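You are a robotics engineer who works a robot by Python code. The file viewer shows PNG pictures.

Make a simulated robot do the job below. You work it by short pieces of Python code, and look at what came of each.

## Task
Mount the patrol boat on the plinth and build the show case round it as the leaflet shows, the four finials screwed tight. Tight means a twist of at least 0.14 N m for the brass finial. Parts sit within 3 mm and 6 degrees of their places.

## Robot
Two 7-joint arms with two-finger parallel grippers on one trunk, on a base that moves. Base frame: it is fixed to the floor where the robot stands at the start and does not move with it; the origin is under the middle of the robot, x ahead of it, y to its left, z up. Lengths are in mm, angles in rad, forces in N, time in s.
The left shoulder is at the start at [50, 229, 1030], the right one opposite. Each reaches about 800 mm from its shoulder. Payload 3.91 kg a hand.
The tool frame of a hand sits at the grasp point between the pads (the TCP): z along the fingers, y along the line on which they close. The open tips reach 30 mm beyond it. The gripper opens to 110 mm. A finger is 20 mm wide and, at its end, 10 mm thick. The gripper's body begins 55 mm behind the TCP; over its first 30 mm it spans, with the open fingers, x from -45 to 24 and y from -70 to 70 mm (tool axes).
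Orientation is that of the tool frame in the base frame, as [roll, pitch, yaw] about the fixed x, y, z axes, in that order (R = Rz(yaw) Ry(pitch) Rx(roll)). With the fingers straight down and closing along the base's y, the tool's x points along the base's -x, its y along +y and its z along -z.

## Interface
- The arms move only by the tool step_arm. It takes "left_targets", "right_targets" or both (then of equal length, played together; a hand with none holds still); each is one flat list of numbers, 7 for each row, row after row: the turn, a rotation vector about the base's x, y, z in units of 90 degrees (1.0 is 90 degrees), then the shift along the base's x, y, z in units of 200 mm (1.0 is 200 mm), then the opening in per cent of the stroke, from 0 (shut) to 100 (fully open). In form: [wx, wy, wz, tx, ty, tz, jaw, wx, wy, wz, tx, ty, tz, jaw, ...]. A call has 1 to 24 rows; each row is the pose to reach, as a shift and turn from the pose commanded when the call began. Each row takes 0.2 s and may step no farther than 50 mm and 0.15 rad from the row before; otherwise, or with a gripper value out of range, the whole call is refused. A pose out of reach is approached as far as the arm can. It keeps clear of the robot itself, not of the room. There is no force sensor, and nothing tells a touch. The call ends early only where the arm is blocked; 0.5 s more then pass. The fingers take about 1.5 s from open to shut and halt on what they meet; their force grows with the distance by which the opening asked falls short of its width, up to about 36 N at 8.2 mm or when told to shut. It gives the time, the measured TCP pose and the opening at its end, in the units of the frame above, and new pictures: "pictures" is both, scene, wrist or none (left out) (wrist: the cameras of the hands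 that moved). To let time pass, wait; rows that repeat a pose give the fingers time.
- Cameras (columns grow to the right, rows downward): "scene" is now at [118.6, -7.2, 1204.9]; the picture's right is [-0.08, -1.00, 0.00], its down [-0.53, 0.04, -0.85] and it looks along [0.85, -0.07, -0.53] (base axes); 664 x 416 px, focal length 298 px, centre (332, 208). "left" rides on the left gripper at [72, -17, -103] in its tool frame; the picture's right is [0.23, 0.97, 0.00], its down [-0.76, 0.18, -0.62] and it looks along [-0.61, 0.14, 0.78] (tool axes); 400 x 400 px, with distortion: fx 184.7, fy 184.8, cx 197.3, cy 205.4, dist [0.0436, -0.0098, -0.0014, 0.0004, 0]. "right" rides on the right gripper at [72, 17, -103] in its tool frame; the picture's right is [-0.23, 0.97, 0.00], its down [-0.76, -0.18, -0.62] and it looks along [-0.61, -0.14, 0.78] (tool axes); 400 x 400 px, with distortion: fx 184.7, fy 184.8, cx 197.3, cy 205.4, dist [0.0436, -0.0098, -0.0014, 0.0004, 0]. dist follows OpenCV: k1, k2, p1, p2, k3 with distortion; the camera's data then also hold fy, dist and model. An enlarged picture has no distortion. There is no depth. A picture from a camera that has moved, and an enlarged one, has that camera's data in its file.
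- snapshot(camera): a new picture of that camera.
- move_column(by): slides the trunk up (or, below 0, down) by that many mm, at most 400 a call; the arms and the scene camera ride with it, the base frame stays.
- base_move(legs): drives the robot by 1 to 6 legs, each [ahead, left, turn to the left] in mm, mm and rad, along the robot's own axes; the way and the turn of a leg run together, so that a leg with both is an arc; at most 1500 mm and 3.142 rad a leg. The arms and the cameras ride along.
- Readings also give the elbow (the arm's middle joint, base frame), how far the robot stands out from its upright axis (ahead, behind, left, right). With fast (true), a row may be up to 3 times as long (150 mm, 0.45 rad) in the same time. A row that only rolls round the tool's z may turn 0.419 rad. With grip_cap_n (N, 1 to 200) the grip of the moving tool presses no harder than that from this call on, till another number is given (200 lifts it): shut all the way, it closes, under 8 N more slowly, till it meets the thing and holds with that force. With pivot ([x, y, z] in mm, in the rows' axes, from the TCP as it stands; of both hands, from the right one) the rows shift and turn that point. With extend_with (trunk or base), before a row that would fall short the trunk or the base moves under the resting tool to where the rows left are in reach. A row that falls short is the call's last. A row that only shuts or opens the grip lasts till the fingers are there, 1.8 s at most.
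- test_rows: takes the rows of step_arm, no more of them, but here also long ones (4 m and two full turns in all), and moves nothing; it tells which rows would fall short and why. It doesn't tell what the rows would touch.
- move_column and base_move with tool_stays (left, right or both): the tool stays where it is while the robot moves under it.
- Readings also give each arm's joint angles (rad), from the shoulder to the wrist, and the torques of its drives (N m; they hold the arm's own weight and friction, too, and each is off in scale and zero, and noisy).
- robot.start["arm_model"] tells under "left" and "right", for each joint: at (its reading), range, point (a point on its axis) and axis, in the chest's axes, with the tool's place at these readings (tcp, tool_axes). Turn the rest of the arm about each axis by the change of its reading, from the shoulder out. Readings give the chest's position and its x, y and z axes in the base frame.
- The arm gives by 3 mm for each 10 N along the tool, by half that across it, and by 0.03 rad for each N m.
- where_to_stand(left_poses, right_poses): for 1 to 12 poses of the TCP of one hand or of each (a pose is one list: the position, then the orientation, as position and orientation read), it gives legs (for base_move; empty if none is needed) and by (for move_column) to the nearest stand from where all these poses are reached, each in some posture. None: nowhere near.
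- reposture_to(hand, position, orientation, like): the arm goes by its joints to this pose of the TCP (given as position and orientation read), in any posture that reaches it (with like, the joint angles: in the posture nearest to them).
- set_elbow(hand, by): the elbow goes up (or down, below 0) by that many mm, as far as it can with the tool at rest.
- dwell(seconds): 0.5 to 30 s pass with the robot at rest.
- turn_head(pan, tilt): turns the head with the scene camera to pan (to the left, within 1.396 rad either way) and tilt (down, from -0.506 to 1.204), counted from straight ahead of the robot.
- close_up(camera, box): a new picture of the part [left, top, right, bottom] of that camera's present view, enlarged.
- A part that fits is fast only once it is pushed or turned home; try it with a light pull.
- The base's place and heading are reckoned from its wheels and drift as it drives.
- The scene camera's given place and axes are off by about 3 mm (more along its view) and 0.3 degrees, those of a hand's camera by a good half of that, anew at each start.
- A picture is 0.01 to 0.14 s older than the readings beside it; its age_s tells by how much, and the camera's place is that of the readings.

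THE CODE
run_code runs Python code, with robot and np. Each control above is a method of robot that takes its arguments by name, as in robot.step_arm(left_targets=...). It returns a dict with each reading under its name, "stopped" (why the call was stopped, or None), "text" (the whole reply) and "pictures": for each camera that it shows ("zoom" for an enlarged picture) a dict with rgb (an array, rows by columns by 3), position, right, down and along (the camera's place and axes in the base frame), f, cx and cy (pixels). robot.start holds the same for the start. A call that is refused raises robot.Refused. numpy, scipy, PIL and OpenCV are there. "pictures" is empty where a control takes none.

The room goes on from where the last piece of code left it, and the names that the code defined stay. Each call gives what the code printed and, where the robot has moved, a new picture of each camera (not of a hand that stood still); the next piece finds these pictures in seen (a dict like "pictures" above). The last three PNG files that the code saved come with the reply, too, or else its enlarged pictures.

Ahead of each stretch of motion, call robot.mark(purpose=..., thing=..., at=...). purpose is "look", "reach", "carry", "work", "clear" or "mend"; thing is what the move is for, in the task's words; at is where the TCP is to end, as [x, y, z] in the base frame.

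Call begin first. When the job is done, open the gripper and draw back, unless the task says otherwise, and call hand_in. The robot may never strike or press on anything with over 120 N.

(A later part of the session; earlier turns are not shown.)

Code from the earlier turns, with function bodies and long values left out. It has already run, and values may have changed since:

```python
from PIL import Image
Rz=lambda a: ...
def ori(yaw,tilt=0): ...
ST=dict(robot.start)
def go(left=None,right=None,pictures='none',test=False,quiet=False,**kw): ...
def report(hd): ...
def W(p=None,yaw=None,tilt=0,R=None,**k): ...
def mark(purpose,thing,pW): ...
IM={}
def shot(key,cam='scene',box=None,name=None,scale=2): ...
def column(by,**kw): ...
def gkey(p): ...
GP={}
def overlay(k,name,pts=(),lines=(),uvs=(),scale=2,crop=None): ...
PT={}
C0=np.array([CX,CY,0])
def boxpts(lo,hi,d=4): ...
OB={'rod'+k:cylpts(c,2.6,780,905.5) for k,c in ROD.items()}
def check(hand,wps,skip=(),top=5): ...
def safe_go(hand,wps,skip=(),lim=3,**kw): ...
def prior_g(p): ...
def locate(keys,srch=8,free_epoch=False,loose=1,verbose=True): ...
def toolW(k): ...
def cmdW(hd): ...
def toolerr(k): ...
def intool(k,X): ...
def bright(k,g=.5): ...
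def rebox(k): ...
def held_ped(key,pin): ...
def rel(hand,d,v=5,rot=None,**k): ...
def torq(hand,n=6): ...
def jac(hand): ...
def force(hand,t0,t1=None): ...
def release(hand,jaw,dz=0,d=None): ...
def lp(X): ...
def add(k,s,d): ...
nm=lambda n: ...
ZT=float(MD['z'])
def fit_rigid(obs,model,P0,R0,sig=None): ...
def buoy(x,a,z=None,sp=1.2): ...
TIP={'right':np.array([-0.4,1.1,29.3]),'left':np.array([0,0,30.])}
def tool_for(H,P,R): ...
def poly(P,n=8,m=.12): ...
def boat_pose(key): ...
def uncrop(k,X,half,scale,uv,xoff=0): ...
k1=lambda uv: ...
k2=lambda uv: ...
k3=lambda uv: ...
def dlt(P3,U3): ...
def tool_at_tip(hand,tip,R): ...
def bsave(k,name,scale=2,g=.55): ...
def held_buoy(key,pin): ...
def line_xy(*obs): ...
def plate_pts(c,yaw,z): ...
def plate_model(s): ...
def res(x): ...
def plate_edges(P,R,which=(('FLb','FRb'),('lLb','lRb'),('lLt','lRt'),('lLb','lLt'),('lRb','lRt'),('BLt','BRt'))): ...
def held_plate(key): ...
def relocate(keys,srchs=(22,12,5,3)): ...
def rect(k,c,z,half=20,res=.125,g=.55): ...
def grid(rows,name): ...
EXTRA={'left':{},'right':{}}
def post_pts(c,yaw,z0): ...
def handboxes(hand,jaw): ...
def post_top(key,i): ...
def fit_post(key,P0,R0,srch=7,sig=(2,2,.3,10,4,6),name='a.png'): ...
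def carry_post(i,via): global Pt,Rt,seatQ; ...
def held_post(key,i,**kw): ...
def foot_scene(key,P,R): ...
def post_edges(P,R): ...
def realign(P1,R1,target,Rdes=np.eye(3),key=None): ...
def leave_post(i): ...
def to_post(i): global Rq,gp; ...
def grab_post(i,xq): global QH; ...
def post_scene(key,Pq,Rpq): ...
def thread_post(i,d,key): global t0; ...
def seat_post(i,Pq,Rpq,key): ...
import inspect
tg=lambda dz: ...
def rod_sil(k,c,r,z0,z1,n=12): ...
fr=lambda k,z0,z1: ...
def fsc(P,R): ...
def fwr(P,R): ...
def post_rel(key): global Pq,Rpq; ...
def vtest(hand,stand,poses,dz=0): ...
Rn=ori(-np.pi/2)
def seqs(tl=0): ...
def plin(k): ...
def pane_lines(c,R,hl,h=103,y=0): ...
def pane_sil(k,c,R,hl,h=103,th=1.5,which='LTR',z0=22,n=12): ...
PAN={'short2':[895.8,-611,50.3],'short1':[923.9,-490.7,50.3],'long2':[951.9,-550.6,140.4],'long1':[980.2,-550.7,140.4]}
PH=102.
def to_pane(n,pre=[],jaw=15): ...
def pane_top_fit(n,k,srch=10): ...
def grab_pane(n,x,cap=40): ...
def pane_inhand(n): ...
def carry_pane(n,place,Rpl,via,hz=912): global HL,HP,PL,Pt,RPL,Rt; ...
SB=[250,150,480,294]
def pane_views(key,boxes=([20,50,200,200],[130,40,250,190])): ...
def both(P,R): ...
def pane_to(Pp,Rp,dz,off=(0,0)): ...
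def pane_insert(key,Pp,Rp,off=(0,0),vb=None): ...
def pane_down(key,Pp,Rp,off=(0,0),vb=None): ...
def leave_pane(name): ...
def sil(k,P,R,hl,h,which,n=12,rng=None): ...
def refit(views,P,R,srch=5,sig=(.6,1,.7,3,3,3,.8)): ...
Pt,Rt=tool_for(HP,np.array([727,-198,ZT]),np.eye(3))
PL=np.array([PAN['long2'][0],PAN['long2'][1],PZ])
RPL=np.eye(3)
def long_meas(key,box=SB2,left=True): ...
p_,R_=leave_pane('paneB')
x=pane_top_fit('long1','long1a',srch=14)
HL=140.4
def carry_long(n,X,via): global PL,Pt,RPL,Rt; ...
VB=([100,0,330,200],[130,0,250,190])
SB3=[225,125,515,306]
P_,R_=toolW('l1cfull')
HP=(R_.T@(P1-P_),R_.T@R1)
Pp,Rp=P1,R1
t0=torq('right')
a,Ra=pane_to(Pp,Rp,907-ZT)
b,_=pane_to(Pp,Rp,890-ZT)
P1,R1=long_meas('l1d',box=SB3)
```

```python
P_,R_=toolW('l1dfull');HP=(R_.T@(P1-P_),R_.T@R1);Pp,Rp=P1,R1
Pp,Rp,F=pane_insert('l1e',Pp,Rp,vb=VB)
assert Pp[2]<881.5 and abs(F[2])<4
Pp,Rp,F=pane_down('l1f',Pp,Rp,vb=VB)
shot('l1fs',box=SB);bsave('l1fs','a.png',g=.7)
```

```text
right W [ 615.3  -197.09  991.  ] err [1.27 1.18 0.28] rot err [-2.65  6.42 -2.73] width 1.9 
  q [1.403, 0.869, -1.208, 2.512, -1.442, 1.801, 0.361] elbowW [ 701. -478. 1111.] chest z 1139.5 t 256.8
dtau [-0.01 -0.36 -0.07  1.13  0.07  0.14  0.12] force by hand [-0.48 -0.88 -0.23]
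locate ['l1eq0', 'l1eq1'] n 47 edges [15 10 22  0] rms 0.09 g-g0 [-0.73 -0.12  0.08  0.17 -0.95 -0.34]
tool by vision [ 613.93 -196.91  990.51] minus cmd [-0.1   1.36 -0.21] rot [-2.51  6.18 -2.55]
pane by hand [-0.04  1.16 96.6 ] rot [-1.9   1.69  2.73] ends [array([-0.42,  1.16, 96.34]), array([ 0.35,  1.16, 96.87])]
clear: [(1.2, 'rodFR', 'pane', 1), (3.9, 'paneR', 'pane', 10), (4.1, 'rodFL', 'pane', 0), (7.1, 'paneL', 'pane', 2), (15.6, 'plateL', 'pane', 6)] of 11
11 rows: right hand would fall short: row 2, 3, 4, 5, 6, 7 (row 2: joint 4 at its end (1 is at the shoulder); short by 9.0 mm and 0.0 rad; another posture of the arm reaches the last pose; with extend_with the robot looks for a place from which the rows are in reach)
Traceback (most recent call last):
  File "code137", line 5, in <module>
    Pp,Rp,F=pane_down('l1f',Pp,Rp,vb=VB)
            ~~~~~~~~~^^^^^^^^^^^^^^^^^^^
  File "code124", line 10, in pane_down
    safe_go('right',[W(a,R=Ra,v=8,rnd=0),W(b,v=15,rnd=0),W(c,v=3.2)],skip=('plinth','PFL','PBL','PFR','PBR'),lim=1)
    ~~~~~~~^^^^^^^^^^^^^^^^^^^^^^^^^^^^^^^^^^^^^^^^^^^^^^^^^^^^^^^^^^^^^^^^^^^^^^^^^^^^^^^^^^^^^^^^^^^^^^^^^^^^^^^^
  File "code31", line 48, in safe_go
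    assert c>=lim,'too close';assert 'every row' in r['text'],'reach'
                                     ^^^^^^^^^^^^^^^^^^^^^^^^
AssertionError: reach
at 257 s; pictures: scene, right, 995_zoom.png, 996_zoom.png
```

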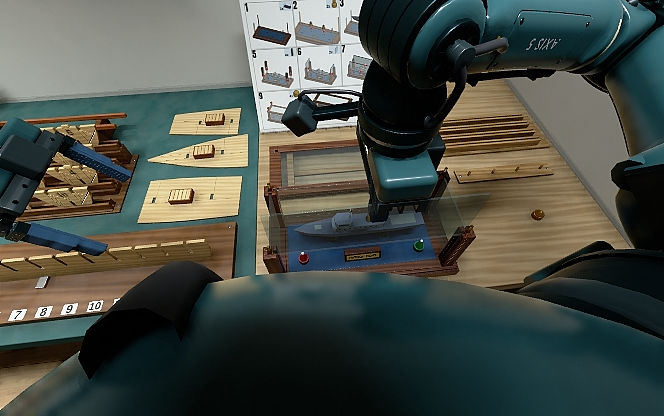

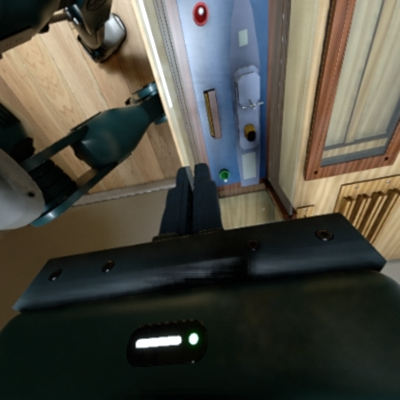

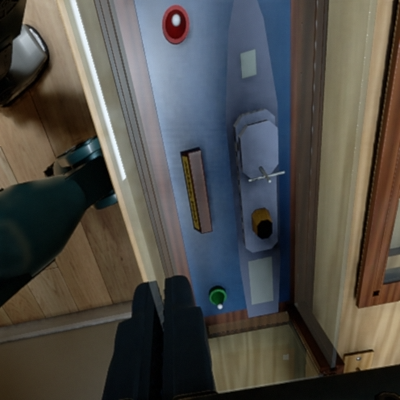

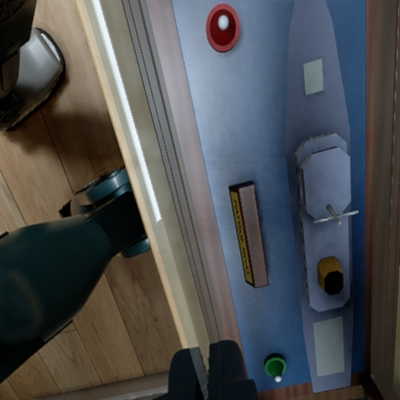

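```python
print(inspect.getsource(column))
am=robot.start['arm_model']['right'];print(type(am), am.keys() if isinstance(am,dict) else len(am))
print([j['range'] for j in am['joints']] if 'joints' in am else am)
a,Ra=pane_to(Pp,Rp,96,off=(0,.4));go(right=[W(a,R=Ra,v=2)],test=True)
for dz in (90,86,60): 
    a,Ra=pane_to(Pp,Rp,dz,off=(0,.4));go(right=[W(a,R=Ra,v=40)],test=True)
print(ST['chest position'])
```

```text
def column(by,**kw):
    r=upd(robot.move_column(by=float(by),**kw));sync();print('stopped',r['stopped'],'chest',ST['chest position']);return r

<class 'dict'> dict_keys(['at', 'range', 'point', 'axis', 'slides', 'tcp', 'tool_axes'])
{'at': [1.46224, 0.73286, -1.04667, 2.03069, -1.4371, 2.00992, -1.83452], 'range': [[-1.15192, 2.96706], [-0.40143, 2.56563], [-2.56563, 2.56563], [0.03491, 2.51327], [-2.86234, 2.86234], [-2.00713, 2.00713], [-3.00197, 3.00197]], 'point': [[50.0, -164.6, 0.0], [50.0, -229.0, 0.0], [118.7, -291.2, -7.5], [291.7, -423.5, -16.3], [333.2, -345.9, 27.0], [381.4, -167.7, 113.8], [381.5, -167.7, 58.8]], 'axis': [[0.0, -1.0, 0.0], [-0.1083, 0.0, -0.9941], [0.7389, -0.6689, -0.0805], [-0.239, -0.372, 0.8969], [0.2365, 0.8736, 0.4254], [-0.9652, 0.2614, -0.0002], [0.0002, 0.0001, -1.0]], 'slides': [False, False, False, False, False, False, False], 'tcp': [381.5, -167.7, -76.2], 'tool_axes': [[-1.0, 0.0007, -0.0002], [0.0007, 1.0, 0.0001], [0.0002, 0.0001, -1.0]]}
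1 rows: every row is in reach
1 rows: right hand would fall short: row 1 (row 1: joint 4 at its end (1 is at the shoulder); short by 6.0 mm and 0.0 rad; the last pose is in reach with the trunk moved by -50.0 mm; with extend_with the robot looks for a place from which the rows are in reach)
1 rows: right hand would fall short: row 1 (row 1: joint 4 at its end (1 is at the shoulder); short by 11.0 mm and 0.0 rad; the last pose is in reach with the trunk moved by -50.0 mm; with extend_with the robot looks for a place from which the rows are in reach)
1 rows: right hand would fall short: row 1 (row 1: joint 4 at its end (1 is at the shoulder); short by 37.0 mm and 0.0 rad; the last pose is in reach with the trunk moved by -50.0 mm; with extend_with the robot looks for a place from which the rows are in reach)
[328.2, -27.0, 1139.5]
at 257 s; pictures: scene
```

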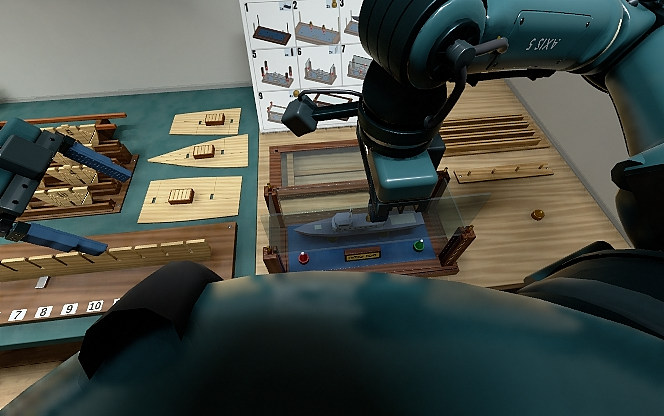

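```python
print([ (k,IM[k]['cam']) for k in list(IM)[:40]])
Image.fromarray(robot.start['pictures']['scene']['rgb']).resize((1328,832)).save('a.png')
shot('kn',cam='left',box=[0,20,180,200]);bsave('kn','b.png',g=.5)
shot('kn2',cam='right',box=[40,20,200,180]);bsave('kn2','c.png',g=.6)
print(robot.start['chest position'],robot.start['stands out'],ST['stands out'])
```

```text
[('s0plinth', 'scene'), ('s0rack', 'scene'), ('s0boat', 'scene'), ('s0L', 'left'), ('s0R', 'right'), ('s1plinth', 'scene'), ('s2full', 'scene'), ('s2boat', 'scene'), ('s2right', 'scene'), ('s2plinth', 'scene'), ('b0full', 'scene'), ('b0boat', 'scene'), ('b0L', 'left'), ('b0plinth', 'scene'), ('b0R', 'right'), ('b0Lfull', 'left'), ('b1L', 'left'), ('b1boat', 'scene'), ('b1Lfull', 'left'), ('b2L', 'left'), ('b2boat', 'scene'), ('b3full', 'scene'), ('b3L', 'left'), ('b3rack', 'scene'), ('b3plinth', 'scene'), ('b3lid', 'scene'), ('w0full', 'scene'), ('w0plinth', 'scene'), ('w0R', 'right'), ('w0parts', 'scene'), ('w0rack', 'scene'), ('w0lid', 'scene'), ('w0Rfull', 'right'), ('w0R2', 'right'), ('w0R3', 'right'), ('tmp', 'left'), ('p2a', 'right'), ('p2afull', 'right'), ('p2aB', 'right'), ('p2bfull', 'right')]
[0.8, 1.6, 1029.5] [554.0, 295.0, 467.0, 493.0] [513.0, 295.0, 537.0, 520.0]
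at 257 s; pictures: a.png, b.png, c.png
```

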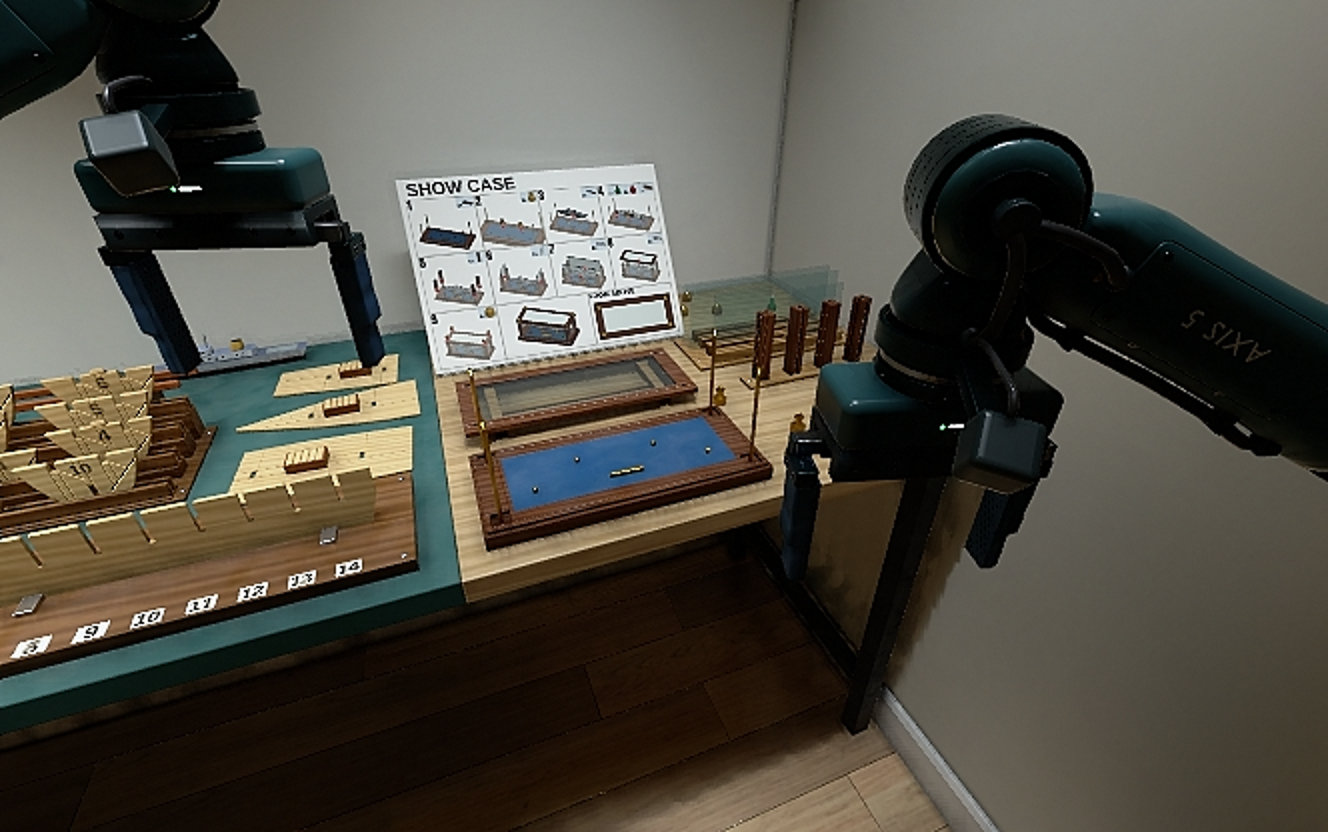

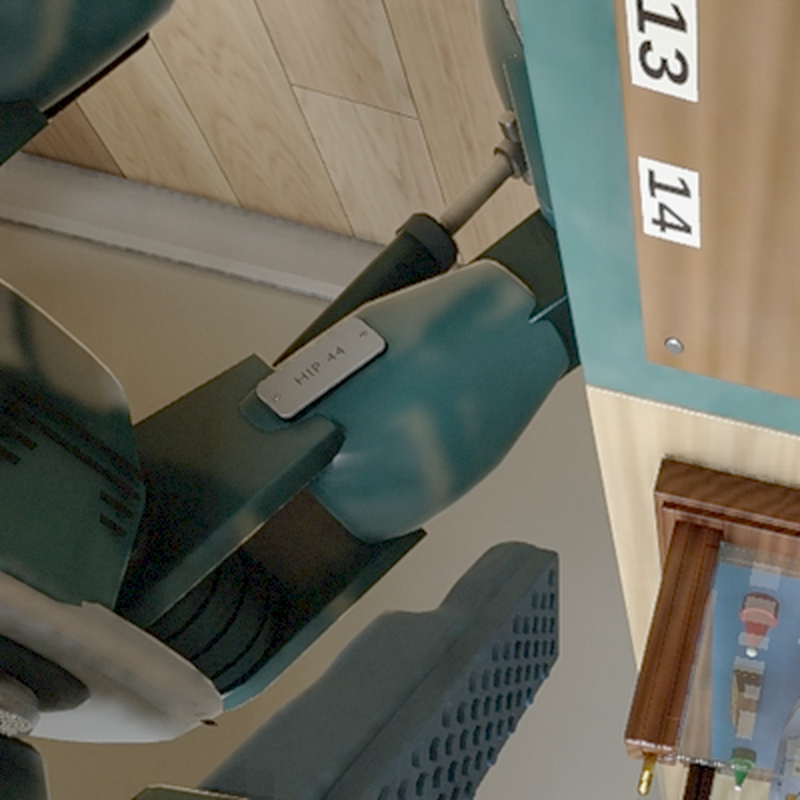

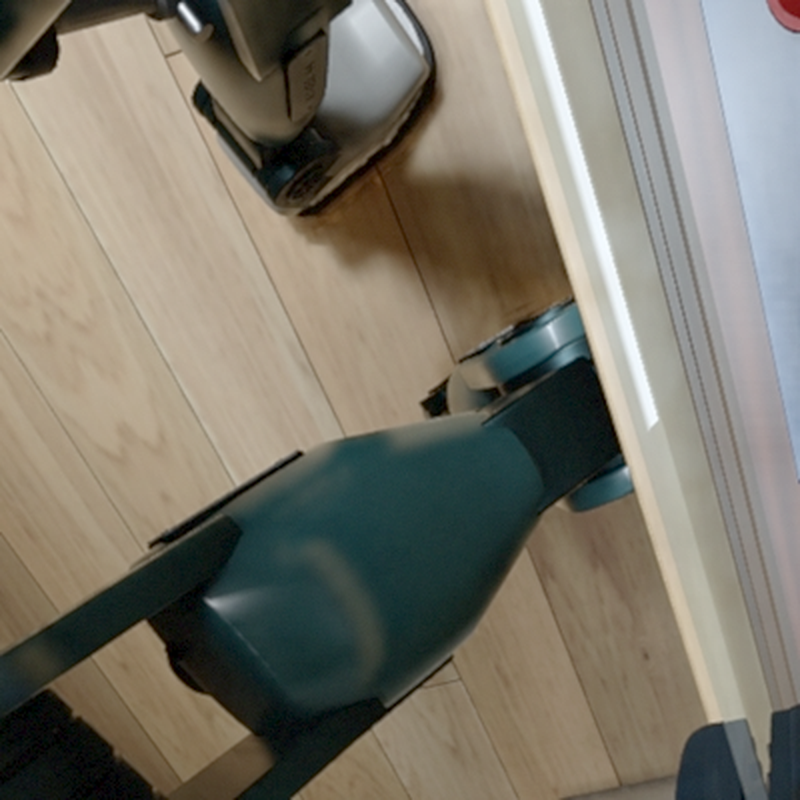

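```python
mark('work','long side pane',Pt)
tA=ST['time'] if 'time' in ST else None
pb=cmdW('right')[0];r=column(-20,tool_stays='left');print(r['text'][:300]);report('right');report('left')
F=force('right',t0);Pp,Rp=pane_views('l1g',boxes=VB)
```

```text
stopped None chest [327.3, -26.3, 1117.5]
time_s: 257.8
left_position: [590.5, 349.0, 960.7]
left_orientation: [3.139, 0.597, 1.864]
left_width: 108.2
left_joint angles: [1.503, 0.97, -1.484, 1.798, 2.068, -1.316, -1.105]
left_joint torques: [11.18, 0.42, 6.9, -0.79, 0.41, 0.34, 0.02]
left_elbow: [265.6, 497.6, 1105.9]
right_position: [636.
right W [ 614.53 -197.9   969.9 ] err [0. 0. 0.] rot err [0. 0. 0.] width 1.9 
  q [1.508, 0.888, -1.302, 2.512, -1.414, 1.738, 0.354] elbowW [ 701. -482. 1109.] chest z 1117.5 t 257.8
left W [677.04 163.49 960.7 ] err [0. 0. 0.] rot err [0. 0. 0.] width 108.2 
  q [1.503, 0.97, -1.484, 1.798, 2.068, -1.316, -1.105] elbowW [ 410.  400. 1106.] chest z 1117.5 t 257.8
dtau [-0.64 -1.26 -0.44  0.94 -0.02  0.06 -0.02] force by hand [-0.18 -0.21 -2.9 ]
locate ['l1gq0', 'l1gq1'] n 45 edges [15  5 25  0] rms 0.11 g-g0 [-0.43 -0.1   0.04  0.09 -0.39 -0.34]
tool by vision [ 613.64 -197.53  970.37] minus cmd [-0.88  0.38  0.47] rot [ 0.97  0.2  -1.  ]
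pane by hand [-0.13  0.63 76.47] rot [-1.06 -0.05  1.57] ends [array([-0.35,  0.63, 76.32]), array([ 0.09,  0.63, 76.62])]
at 258 s; pictures: scene, right, 1009_zoom.png, 1010_zoom.png
```

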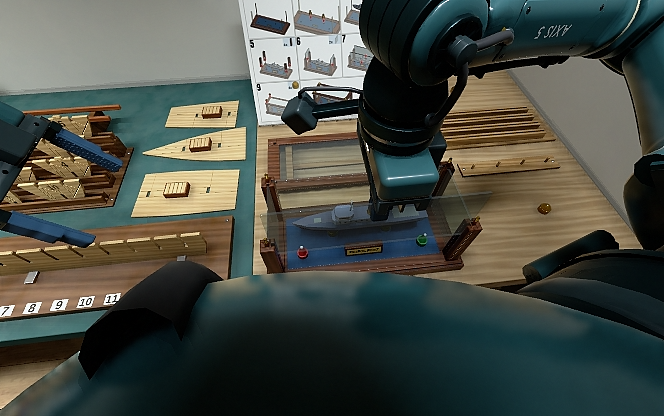

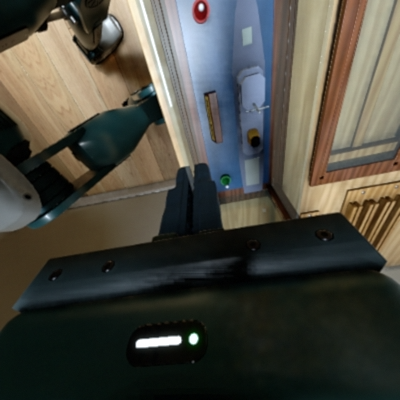

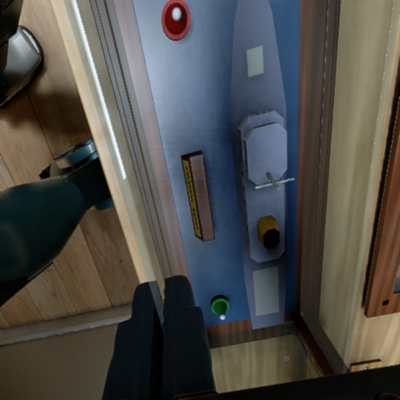

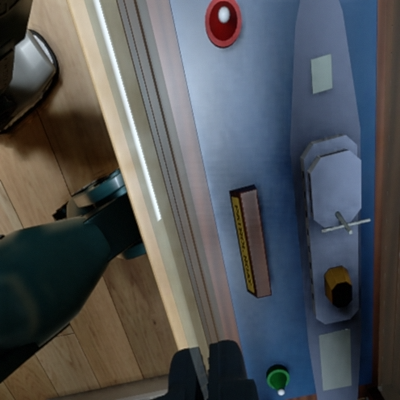

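```python
r=column(-69,tool_stays='left');report('right')
F=force('right',t0);Pp,Rp=pane_views('l1h',boxes=VB)
h=Pp[2]-ZT;assert 3<h<12 and abs(F[2])<7
r=column(-(h+1.2),tool_stays='left');report('right')
F=force('right',t0);Pp,Rp=pane_views('l1f',boxes=VB)
shot('l1fs',box=[235,125,505,294]);bsave('l1fs','a.png',g=.7)
```

```text
stopped None chest [328.6, -26.6, 1051.0]
right W [ 615.16 -197.89  902.1 ] err [0. 0. 0.] rot err [0. 0. 0.] width 1.9 
  q [1.499, 0.89, -1.304, 2.512, -1.424, 1.737, 0.353] elbowW [ 700. -483. 1042.] chest z 1051.0 t 259.5
dtau [-0.69 -0.32 -0.12  1.03 -0.02  0.06  0.05] force by hand [-0.16 -0.32 -2.07]
locate ['l1hq0', 'l1hq1'] n 35 edges [11  6 18  0] rms 0.17 g-g0 [-0.73 -0.43 -0.14  0.69 -0.52 -0.37]
tool by vision [ 613.52 -197.43  901.77] minus cmd [-1.64  0.45 -0.33] rot [ 1.58 -0.29 -0.27]
pane by hand [-0.44  0.79  7.87] rot [-0.45  1.64  2.29] ends [array([-0.76,  0.79,  7.81]), array([-0.12,  0.8 ,  7.93])]
stopped None chest [327.5, -27.6, 1042.0]
right W [ 614.78 -197.77  895.5 ] err [0. 0. 0.] rot err [0. 0. 0.] width 2.2 
  q [1.494, 0.888, -1.293, 2.512, -1.422, 1.744, 0.354] elbowW [ 698. -480. 1032.] chest z 1042.0 t 260.2
dtau [-0.85 -0.4  -0.76  1.09 -0.09 -0.11  0.07] force by hand [-0.11  0.6  -4.76]
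locate ['l1fq0', 'l1fq1'] n 35 edges [10  6 19  0] rms 0.58 g-g0 [-0.93 -0.66  0.48  0.65 -1.06 -0.38]
tool by vision [ 613.42 -197.29  894.36] minus cmd [-1.35  0.48 -1.14] rot [ 2.    0.96 -0.45]
pane by hand [-0.44  0.99  0.46] rot [-0.03  0.71  2.12] ends [array([-0.73,  0.98,  0.46]), array([-0.14,  0.99,  0.46])]
at 260 s; pictures: scene, right, a.png
```

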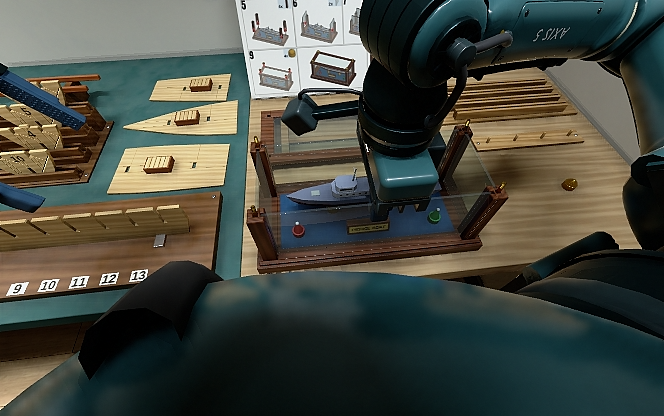

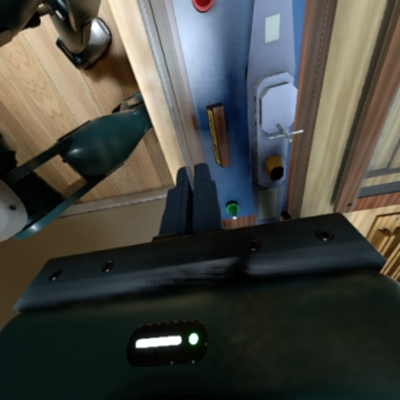

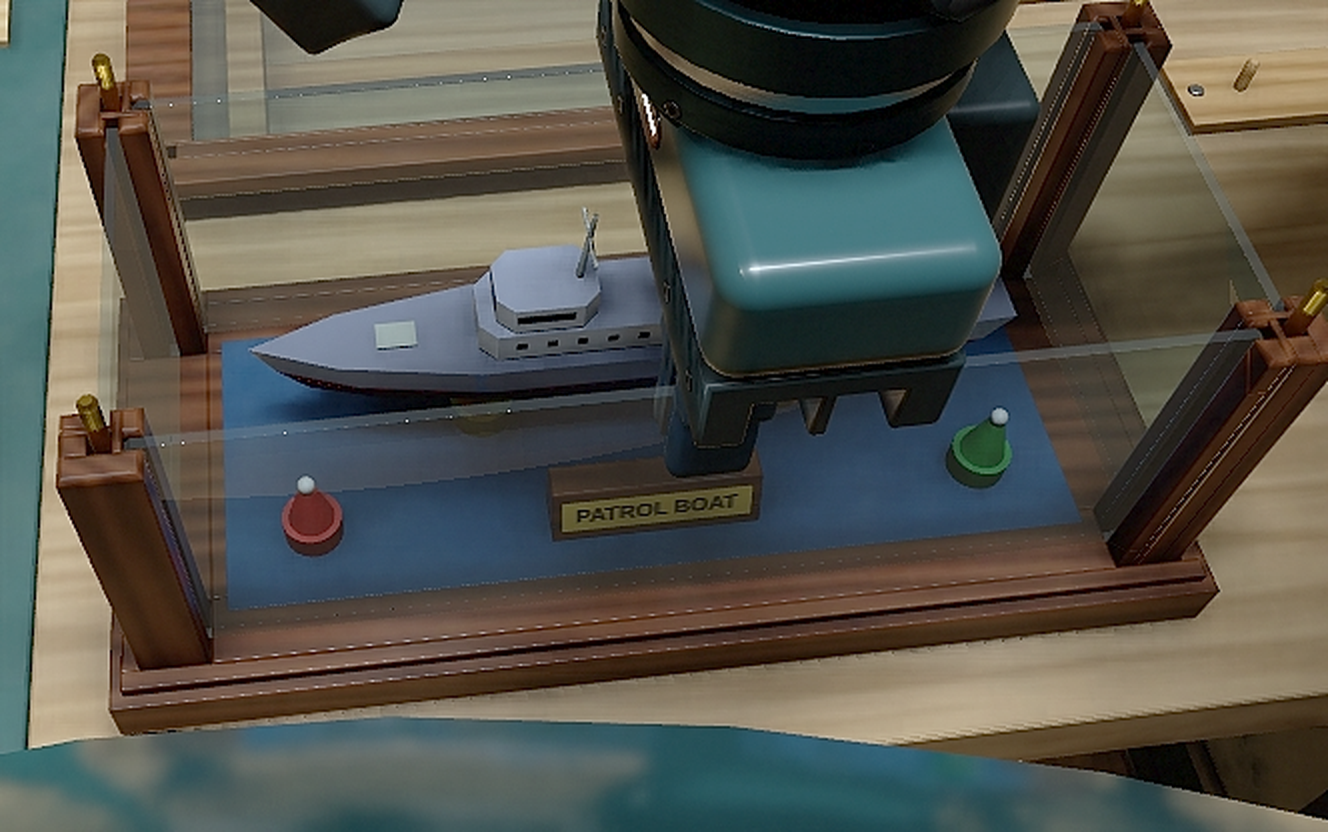

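```python
print(TIP,C0,{n:PT[n] for n in('hFL','hFR','hBL','hBR')})
LH=np.array([PT[n] for n in('hFL','hFR','hBL','hBR')]);LC=LH.mean(0);print(LC)
def lid_edges(P,R,a=72,b=162,which='FBLR',z=0,n=12):
    E={'F':([-a,b-8,z],[-a,-b+8,z]),'B':([a,b-8,z],[a,-b+8,z]),'L':([-a+6,b,z],[a-6,b,z]),'R':([-a+6,-b,z],[a-6,-b,z])}
    return [P+np.linspace(*E[w],n)@R.T for w in which]
ims=[]
for k in('r5s','l2cs','l2ds','l2cq1','s2cq0'):
    pass
for k,nm in(('l2cs','a.png'),('s2cfull','b.png'),('l1cfull','c.png')):
    overlay(bright(k,.7),nm,lines=lid_edges(LC,Rz(.005))+lid_edges(LC,Rz(.005),which='F',z=-7),pts=LH,scale=2 if k=='l2cs' else 3);IM.pop('_b')
```

```text
{'right': array([-0.4,  1.1, 29.3]), 'left': array([ 0.,  0., 30.])} [ 671. -198.    0.] {'hFL': array([810.06, -48.48, 784.33]), 'hFR': array([ 811.6 , -341.2 ,  783.87]), 'hBL': array([922.52, -48.19, 784.05]), 'hBR': array([ 924.2 , -340.89,  783.46])}
[ 867.1  -194.69  783.93]
at 260 s; pictures: a.png, b.png, c.png
```

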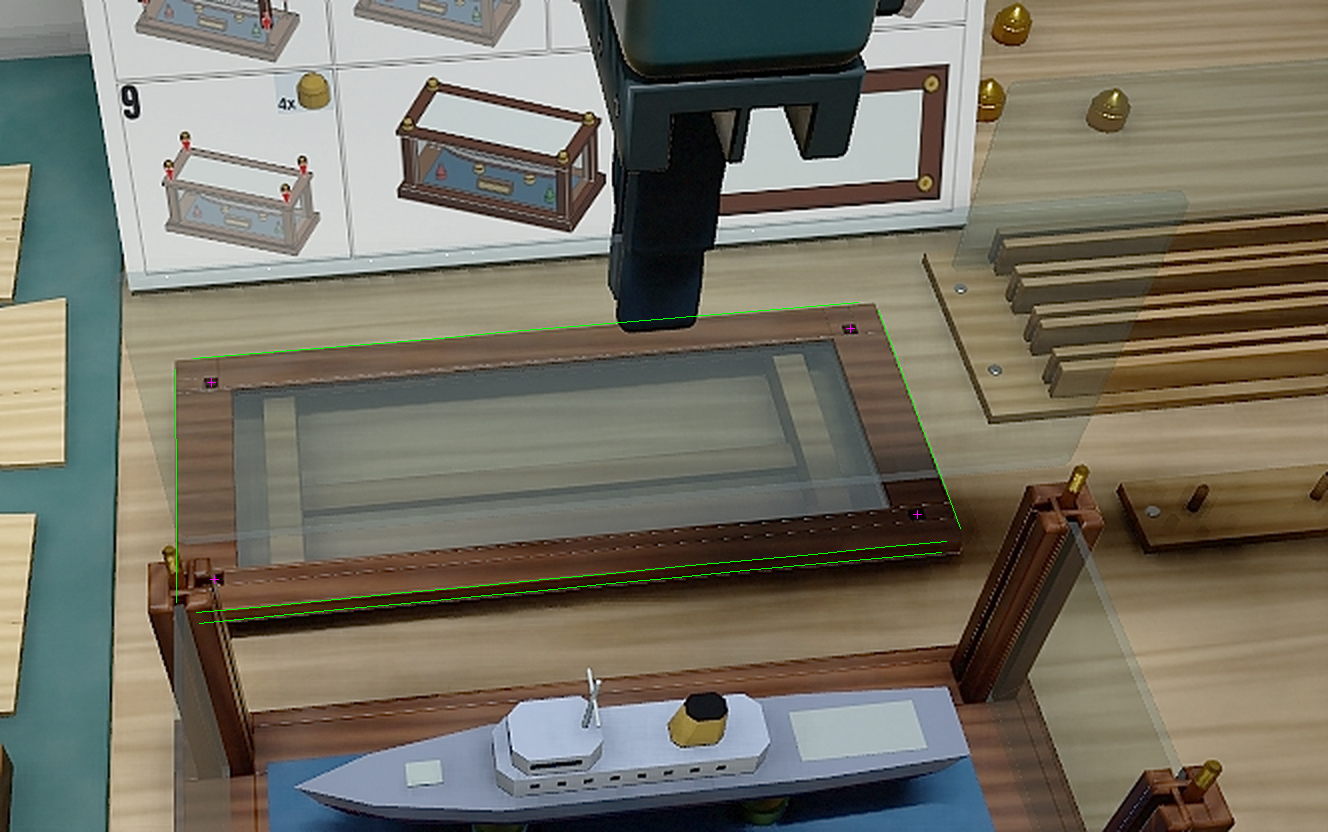

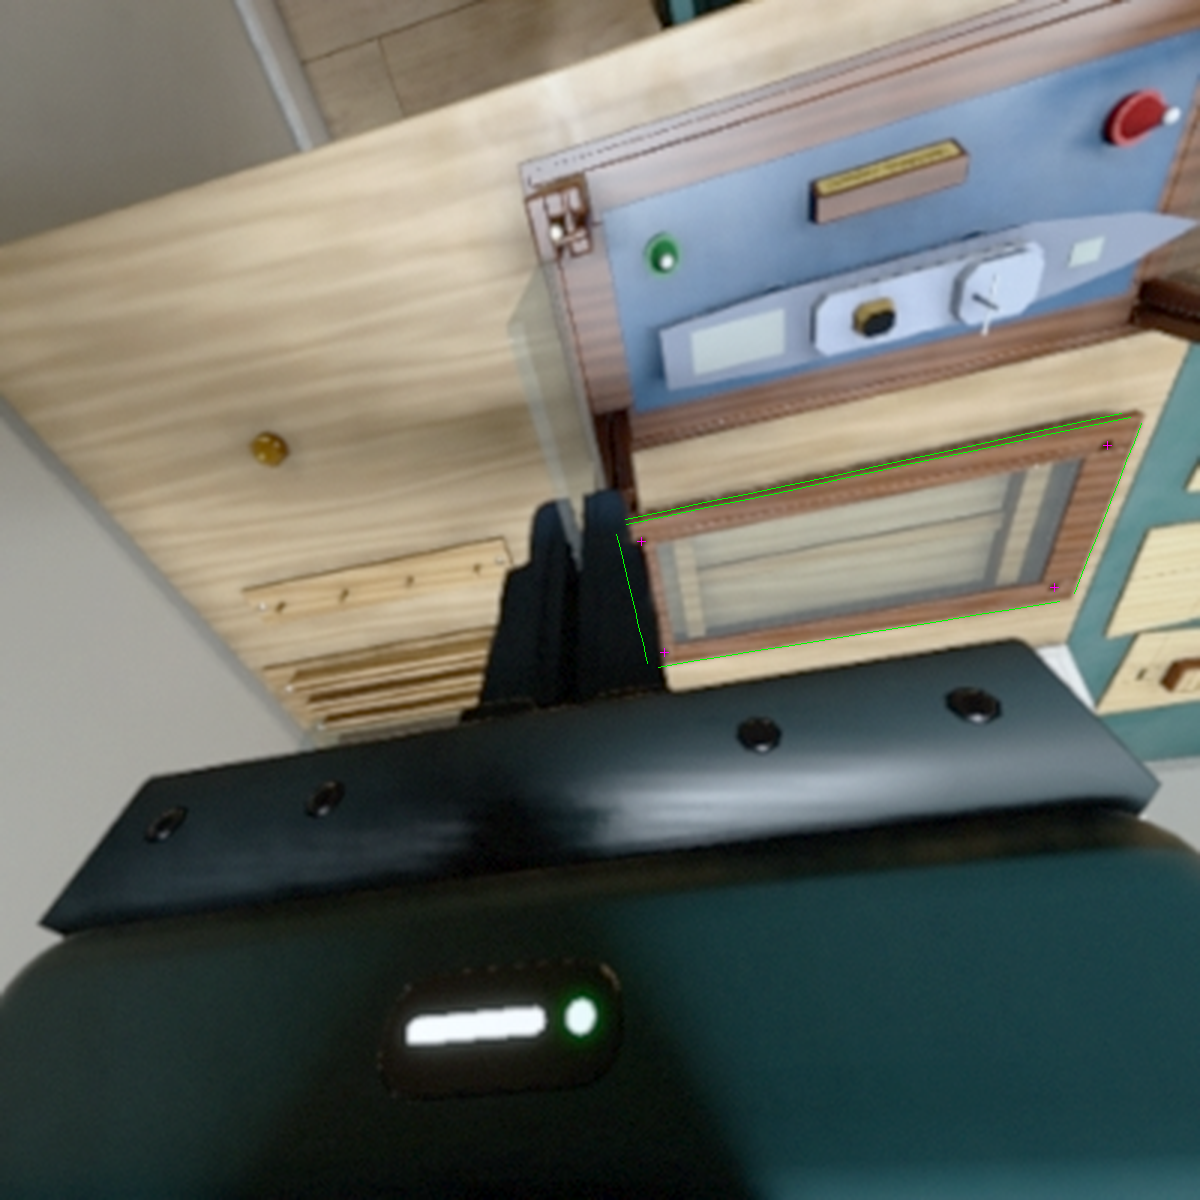

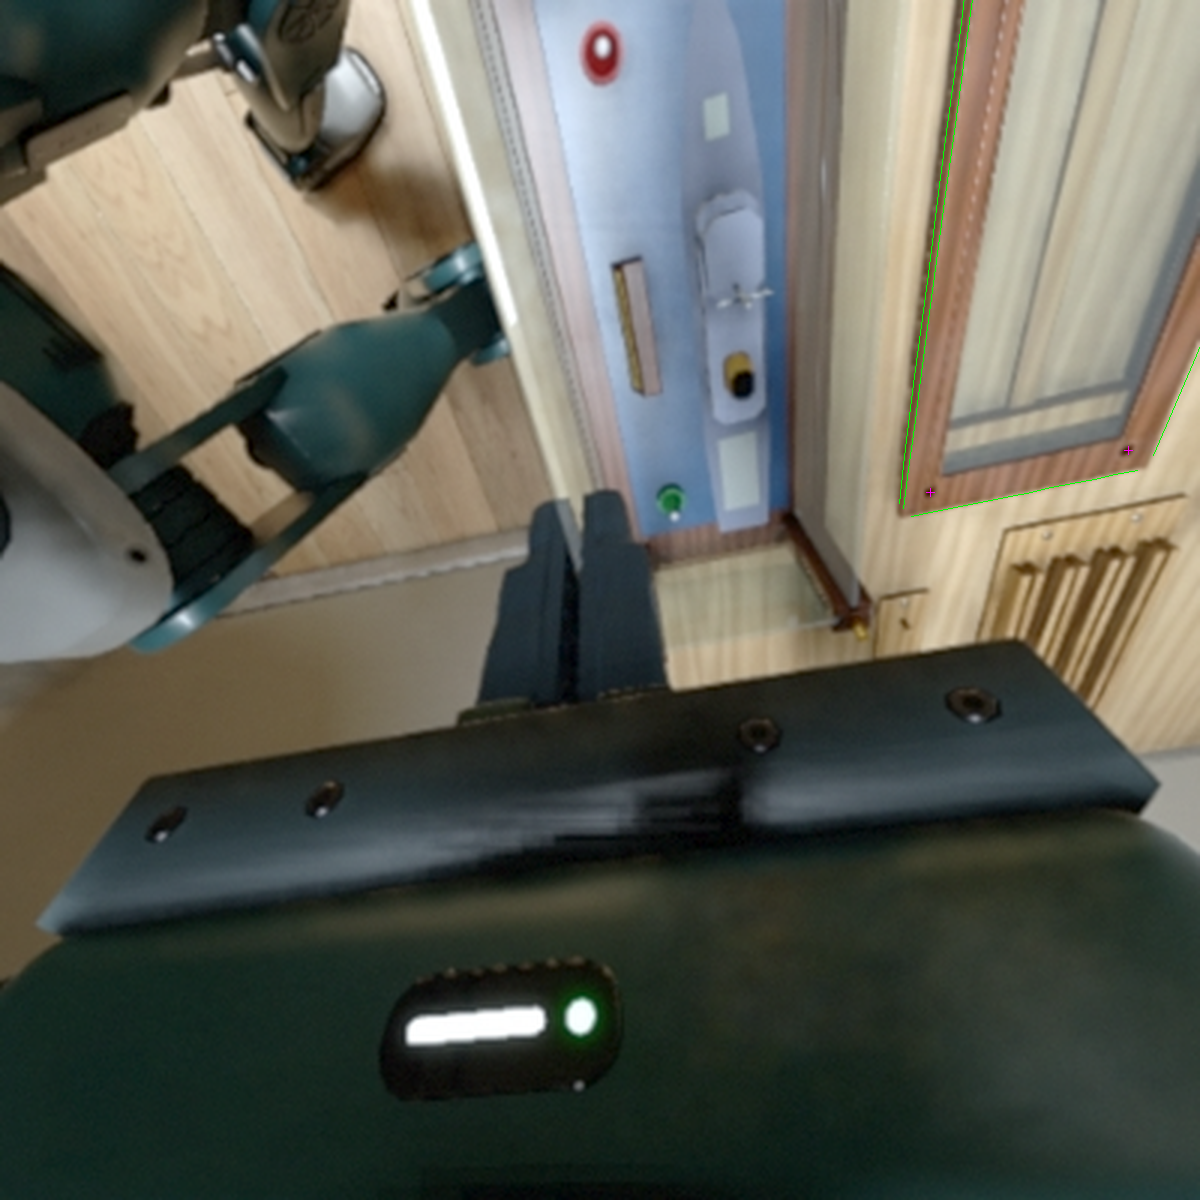

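```python
PHI=.21;LYAW=.005;LTH=8.;SC=7.5
CON={'left':np.array([-10,0,30-SC]),'right':np.array([9.6,1.1,29.3-SC])};SG={'left':1,'right':-1}
def lid_hand(hd,P,R,out=0):
    """tool pose for lid top-centre pose P,R; out>0 leaves a gap, <0 presses"""
    Rh=R@ori(-np.pi/2,SG[hd]*PHI);return P+R@[0,SG[hd]*(162+out),-LTH]-Rh@CON[hd],Rh
LR=Rz(LYAW)
print([ (n,OB[n].min(0),OB[n].max(0)) for n in('rack','slots','lid')])
OB['keel']=boxpts([660,15,761],[700,500,835],8);OB['decks']=boxpts([740,15,761],[1100,300,790],10)
p_,R_=leave_pane('paneF')
hl,Rl=lid_hand('left',LC+[0,0,11],LR,10);hr,Rr=lid_hand('right',LC+[0,0,11],LR,10)
wr=[W(p_+[1,0,60],R=R_,v=28,rnd=16),W([800,-300,958],R=Rr,jaw=44,v=40),W(hr+[0,-4,75],R=Rr,v=40,rnd=25),W(hr,v=22)]
wl=[W([800,60,945],R=ori(-np.pi/2,.36),jaw=70,v=26),W(hl+[0,6,70],R=Rl,jaw=44,v=26,rnd=25),W(hl,v=16)]
print(hl,hr);c1=check('right',wr);c2=check('left',wl);r=go(left=wl,right=wr,test=True)
assert min(c1,c2)>3 and 'every row' in r['text']
mark('reach','lid',lid_hand('right',LC,LR)[0]);go(left=wl,right=wr)
```

```text
[('rack', array([ 882., -690.,  761.]), array([ 992., -402.,  766.])), ('slots', array([ 888., -680.,  766.]), array([ 987., -422.,  783.])), ('lid', array([ 795., -357.,  777.]), array([940., -32., 784.]))]
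right W [ 614.81 -197.67  895.6 ] err [ 0.03  0.1  -1.4 ] rot err [0. 0. 0.] width 15.4 
  q [1.494, 0.888, -1.293, 2.512, -1.421, 1.744, 0.354] elbowW [ 699. -479. 1032.] chest z 1042.1 t 260.9
[866.16  -8.22 806.85] [ 866.93 -380.63  806.25]
clear: [(4.8, 'paneF', 'tip-', 0), (8.0, 'lid', 'tip+', 15), (15.4, 'table', 'tip+', 15), (19.8, 'rack', 'tip+', 15), (34.4, 'slots', 'fing+', 15)] of 16
clear: [(7.6, 'lid', 'tip-', 15), (15.1, 'decks', 'fing+', 15), (15.4, 'table', 'tip+', 15), (72.0, 'PBL', 'body', 15), (81.4, 'plinth', 'fing-', 15)] of 16
16 rows: every row is in reach
left W [868.23  -7.57 806.2 ] err [ 2.07  0.65 -0.65] rot err [-3.    0.57 -4.12] width 44.6 
  q [1.522, -0.052, -1.663, 0.791, 1.785, -1.365, -1.052] elbowW [ 602.  169. 1019.] chest z 1038.4 t 264.7
right W [ 867.86 -381.86  804.5 ] err [ 0.94 -1.23 -1.75] rot err [-3.    0.56  3.13] width 43.6 
  q [1.251, 1.3, -1.332, 1.621, -1.484, 1.391, -0.99] elbowW [ 610. -577. 1013.] chest z 1038.4 t 264.7
at 265 s; pictures: scene, right, left
```

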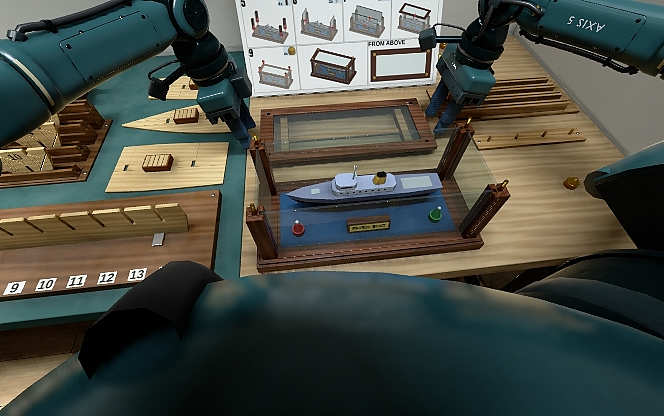

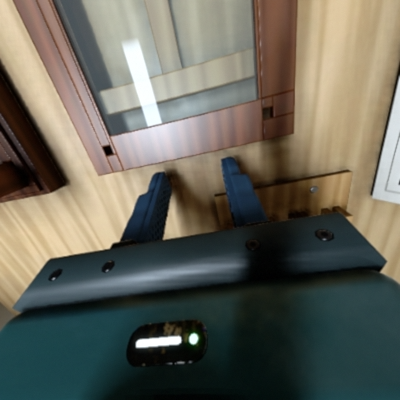

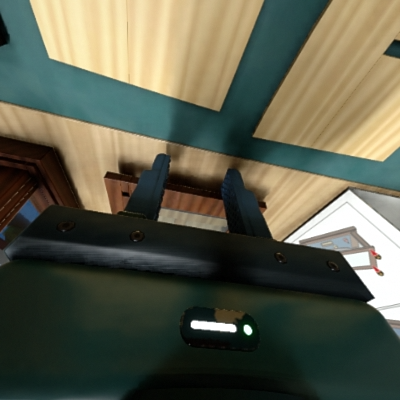

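```python
def prior_shot(key,cam,boxes):
    shot(key+'full',cam=cam);GP[gkey(IM[key+'full'])]=prior_g(IM[key+'full'])[0]
    for i,b in enumerate(boxes): shot(key+'q%d'%i,cam=cam,box=b)
    return toolerr(key+'full')
prior_shot('ldL','left',([95,100,280,285],[95,150,175,230],[205,150,285,230]));prior_shot('ldR','right',([80,40,310,270],[75,115,155,195],[225,75,305,155]))
SB=[235,125,505,294];shot('ldS0',box=SB);shot('ldS',box=[215,55,475,218]);locate(['ldS0','ldS'])
def hole_sq(P,R,names='FL FR BL BR',w=2.8,z=0):
    L=[]
    for n in names.split():
        c=np.array([-56 if n[0]=='F' else 56,146 if n[1]=='L' else -146,z]);L+=[P+l@R.T for l in poly([c+[a,b,0] for a,b in((-w,-w),(w,-w),(w,w),(-w,w))],n=4,m=.2)]
    return L
LL=lid_edges(LC,LR)+lid_edges(LC,LR,which='FL',z=-8)+hole_sq(LC,LR)
for k,nm in(('ldLq0','a.png'),('ldRq0','b.png'),('ldS','c.png')):
    overlay(bright(k,.65),nm,lines=LL,scale=3 if k!='ldS' else 2);IM.pop('_b')
```

```text
tool by vision [868.52  -7.71 806.6 ] minus cmd [ 2.35  0.51 -0.25] rot [-3.85  0.5  -3.89]
tool by vision [ 866.89 -380.7   804.18] minus cmd [-0.04 -0.07 -2.07] rot [-1.92  0.57  3.41]
locate ['ldS0', 'ldS'] n 64 edges [24 15  8 17] rms 0.26 g-g0 [-0.28  0.23  0.58 -0.08 -0.64  0.33]
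at 265 s; pictures: a.png, b.png, c.png
```

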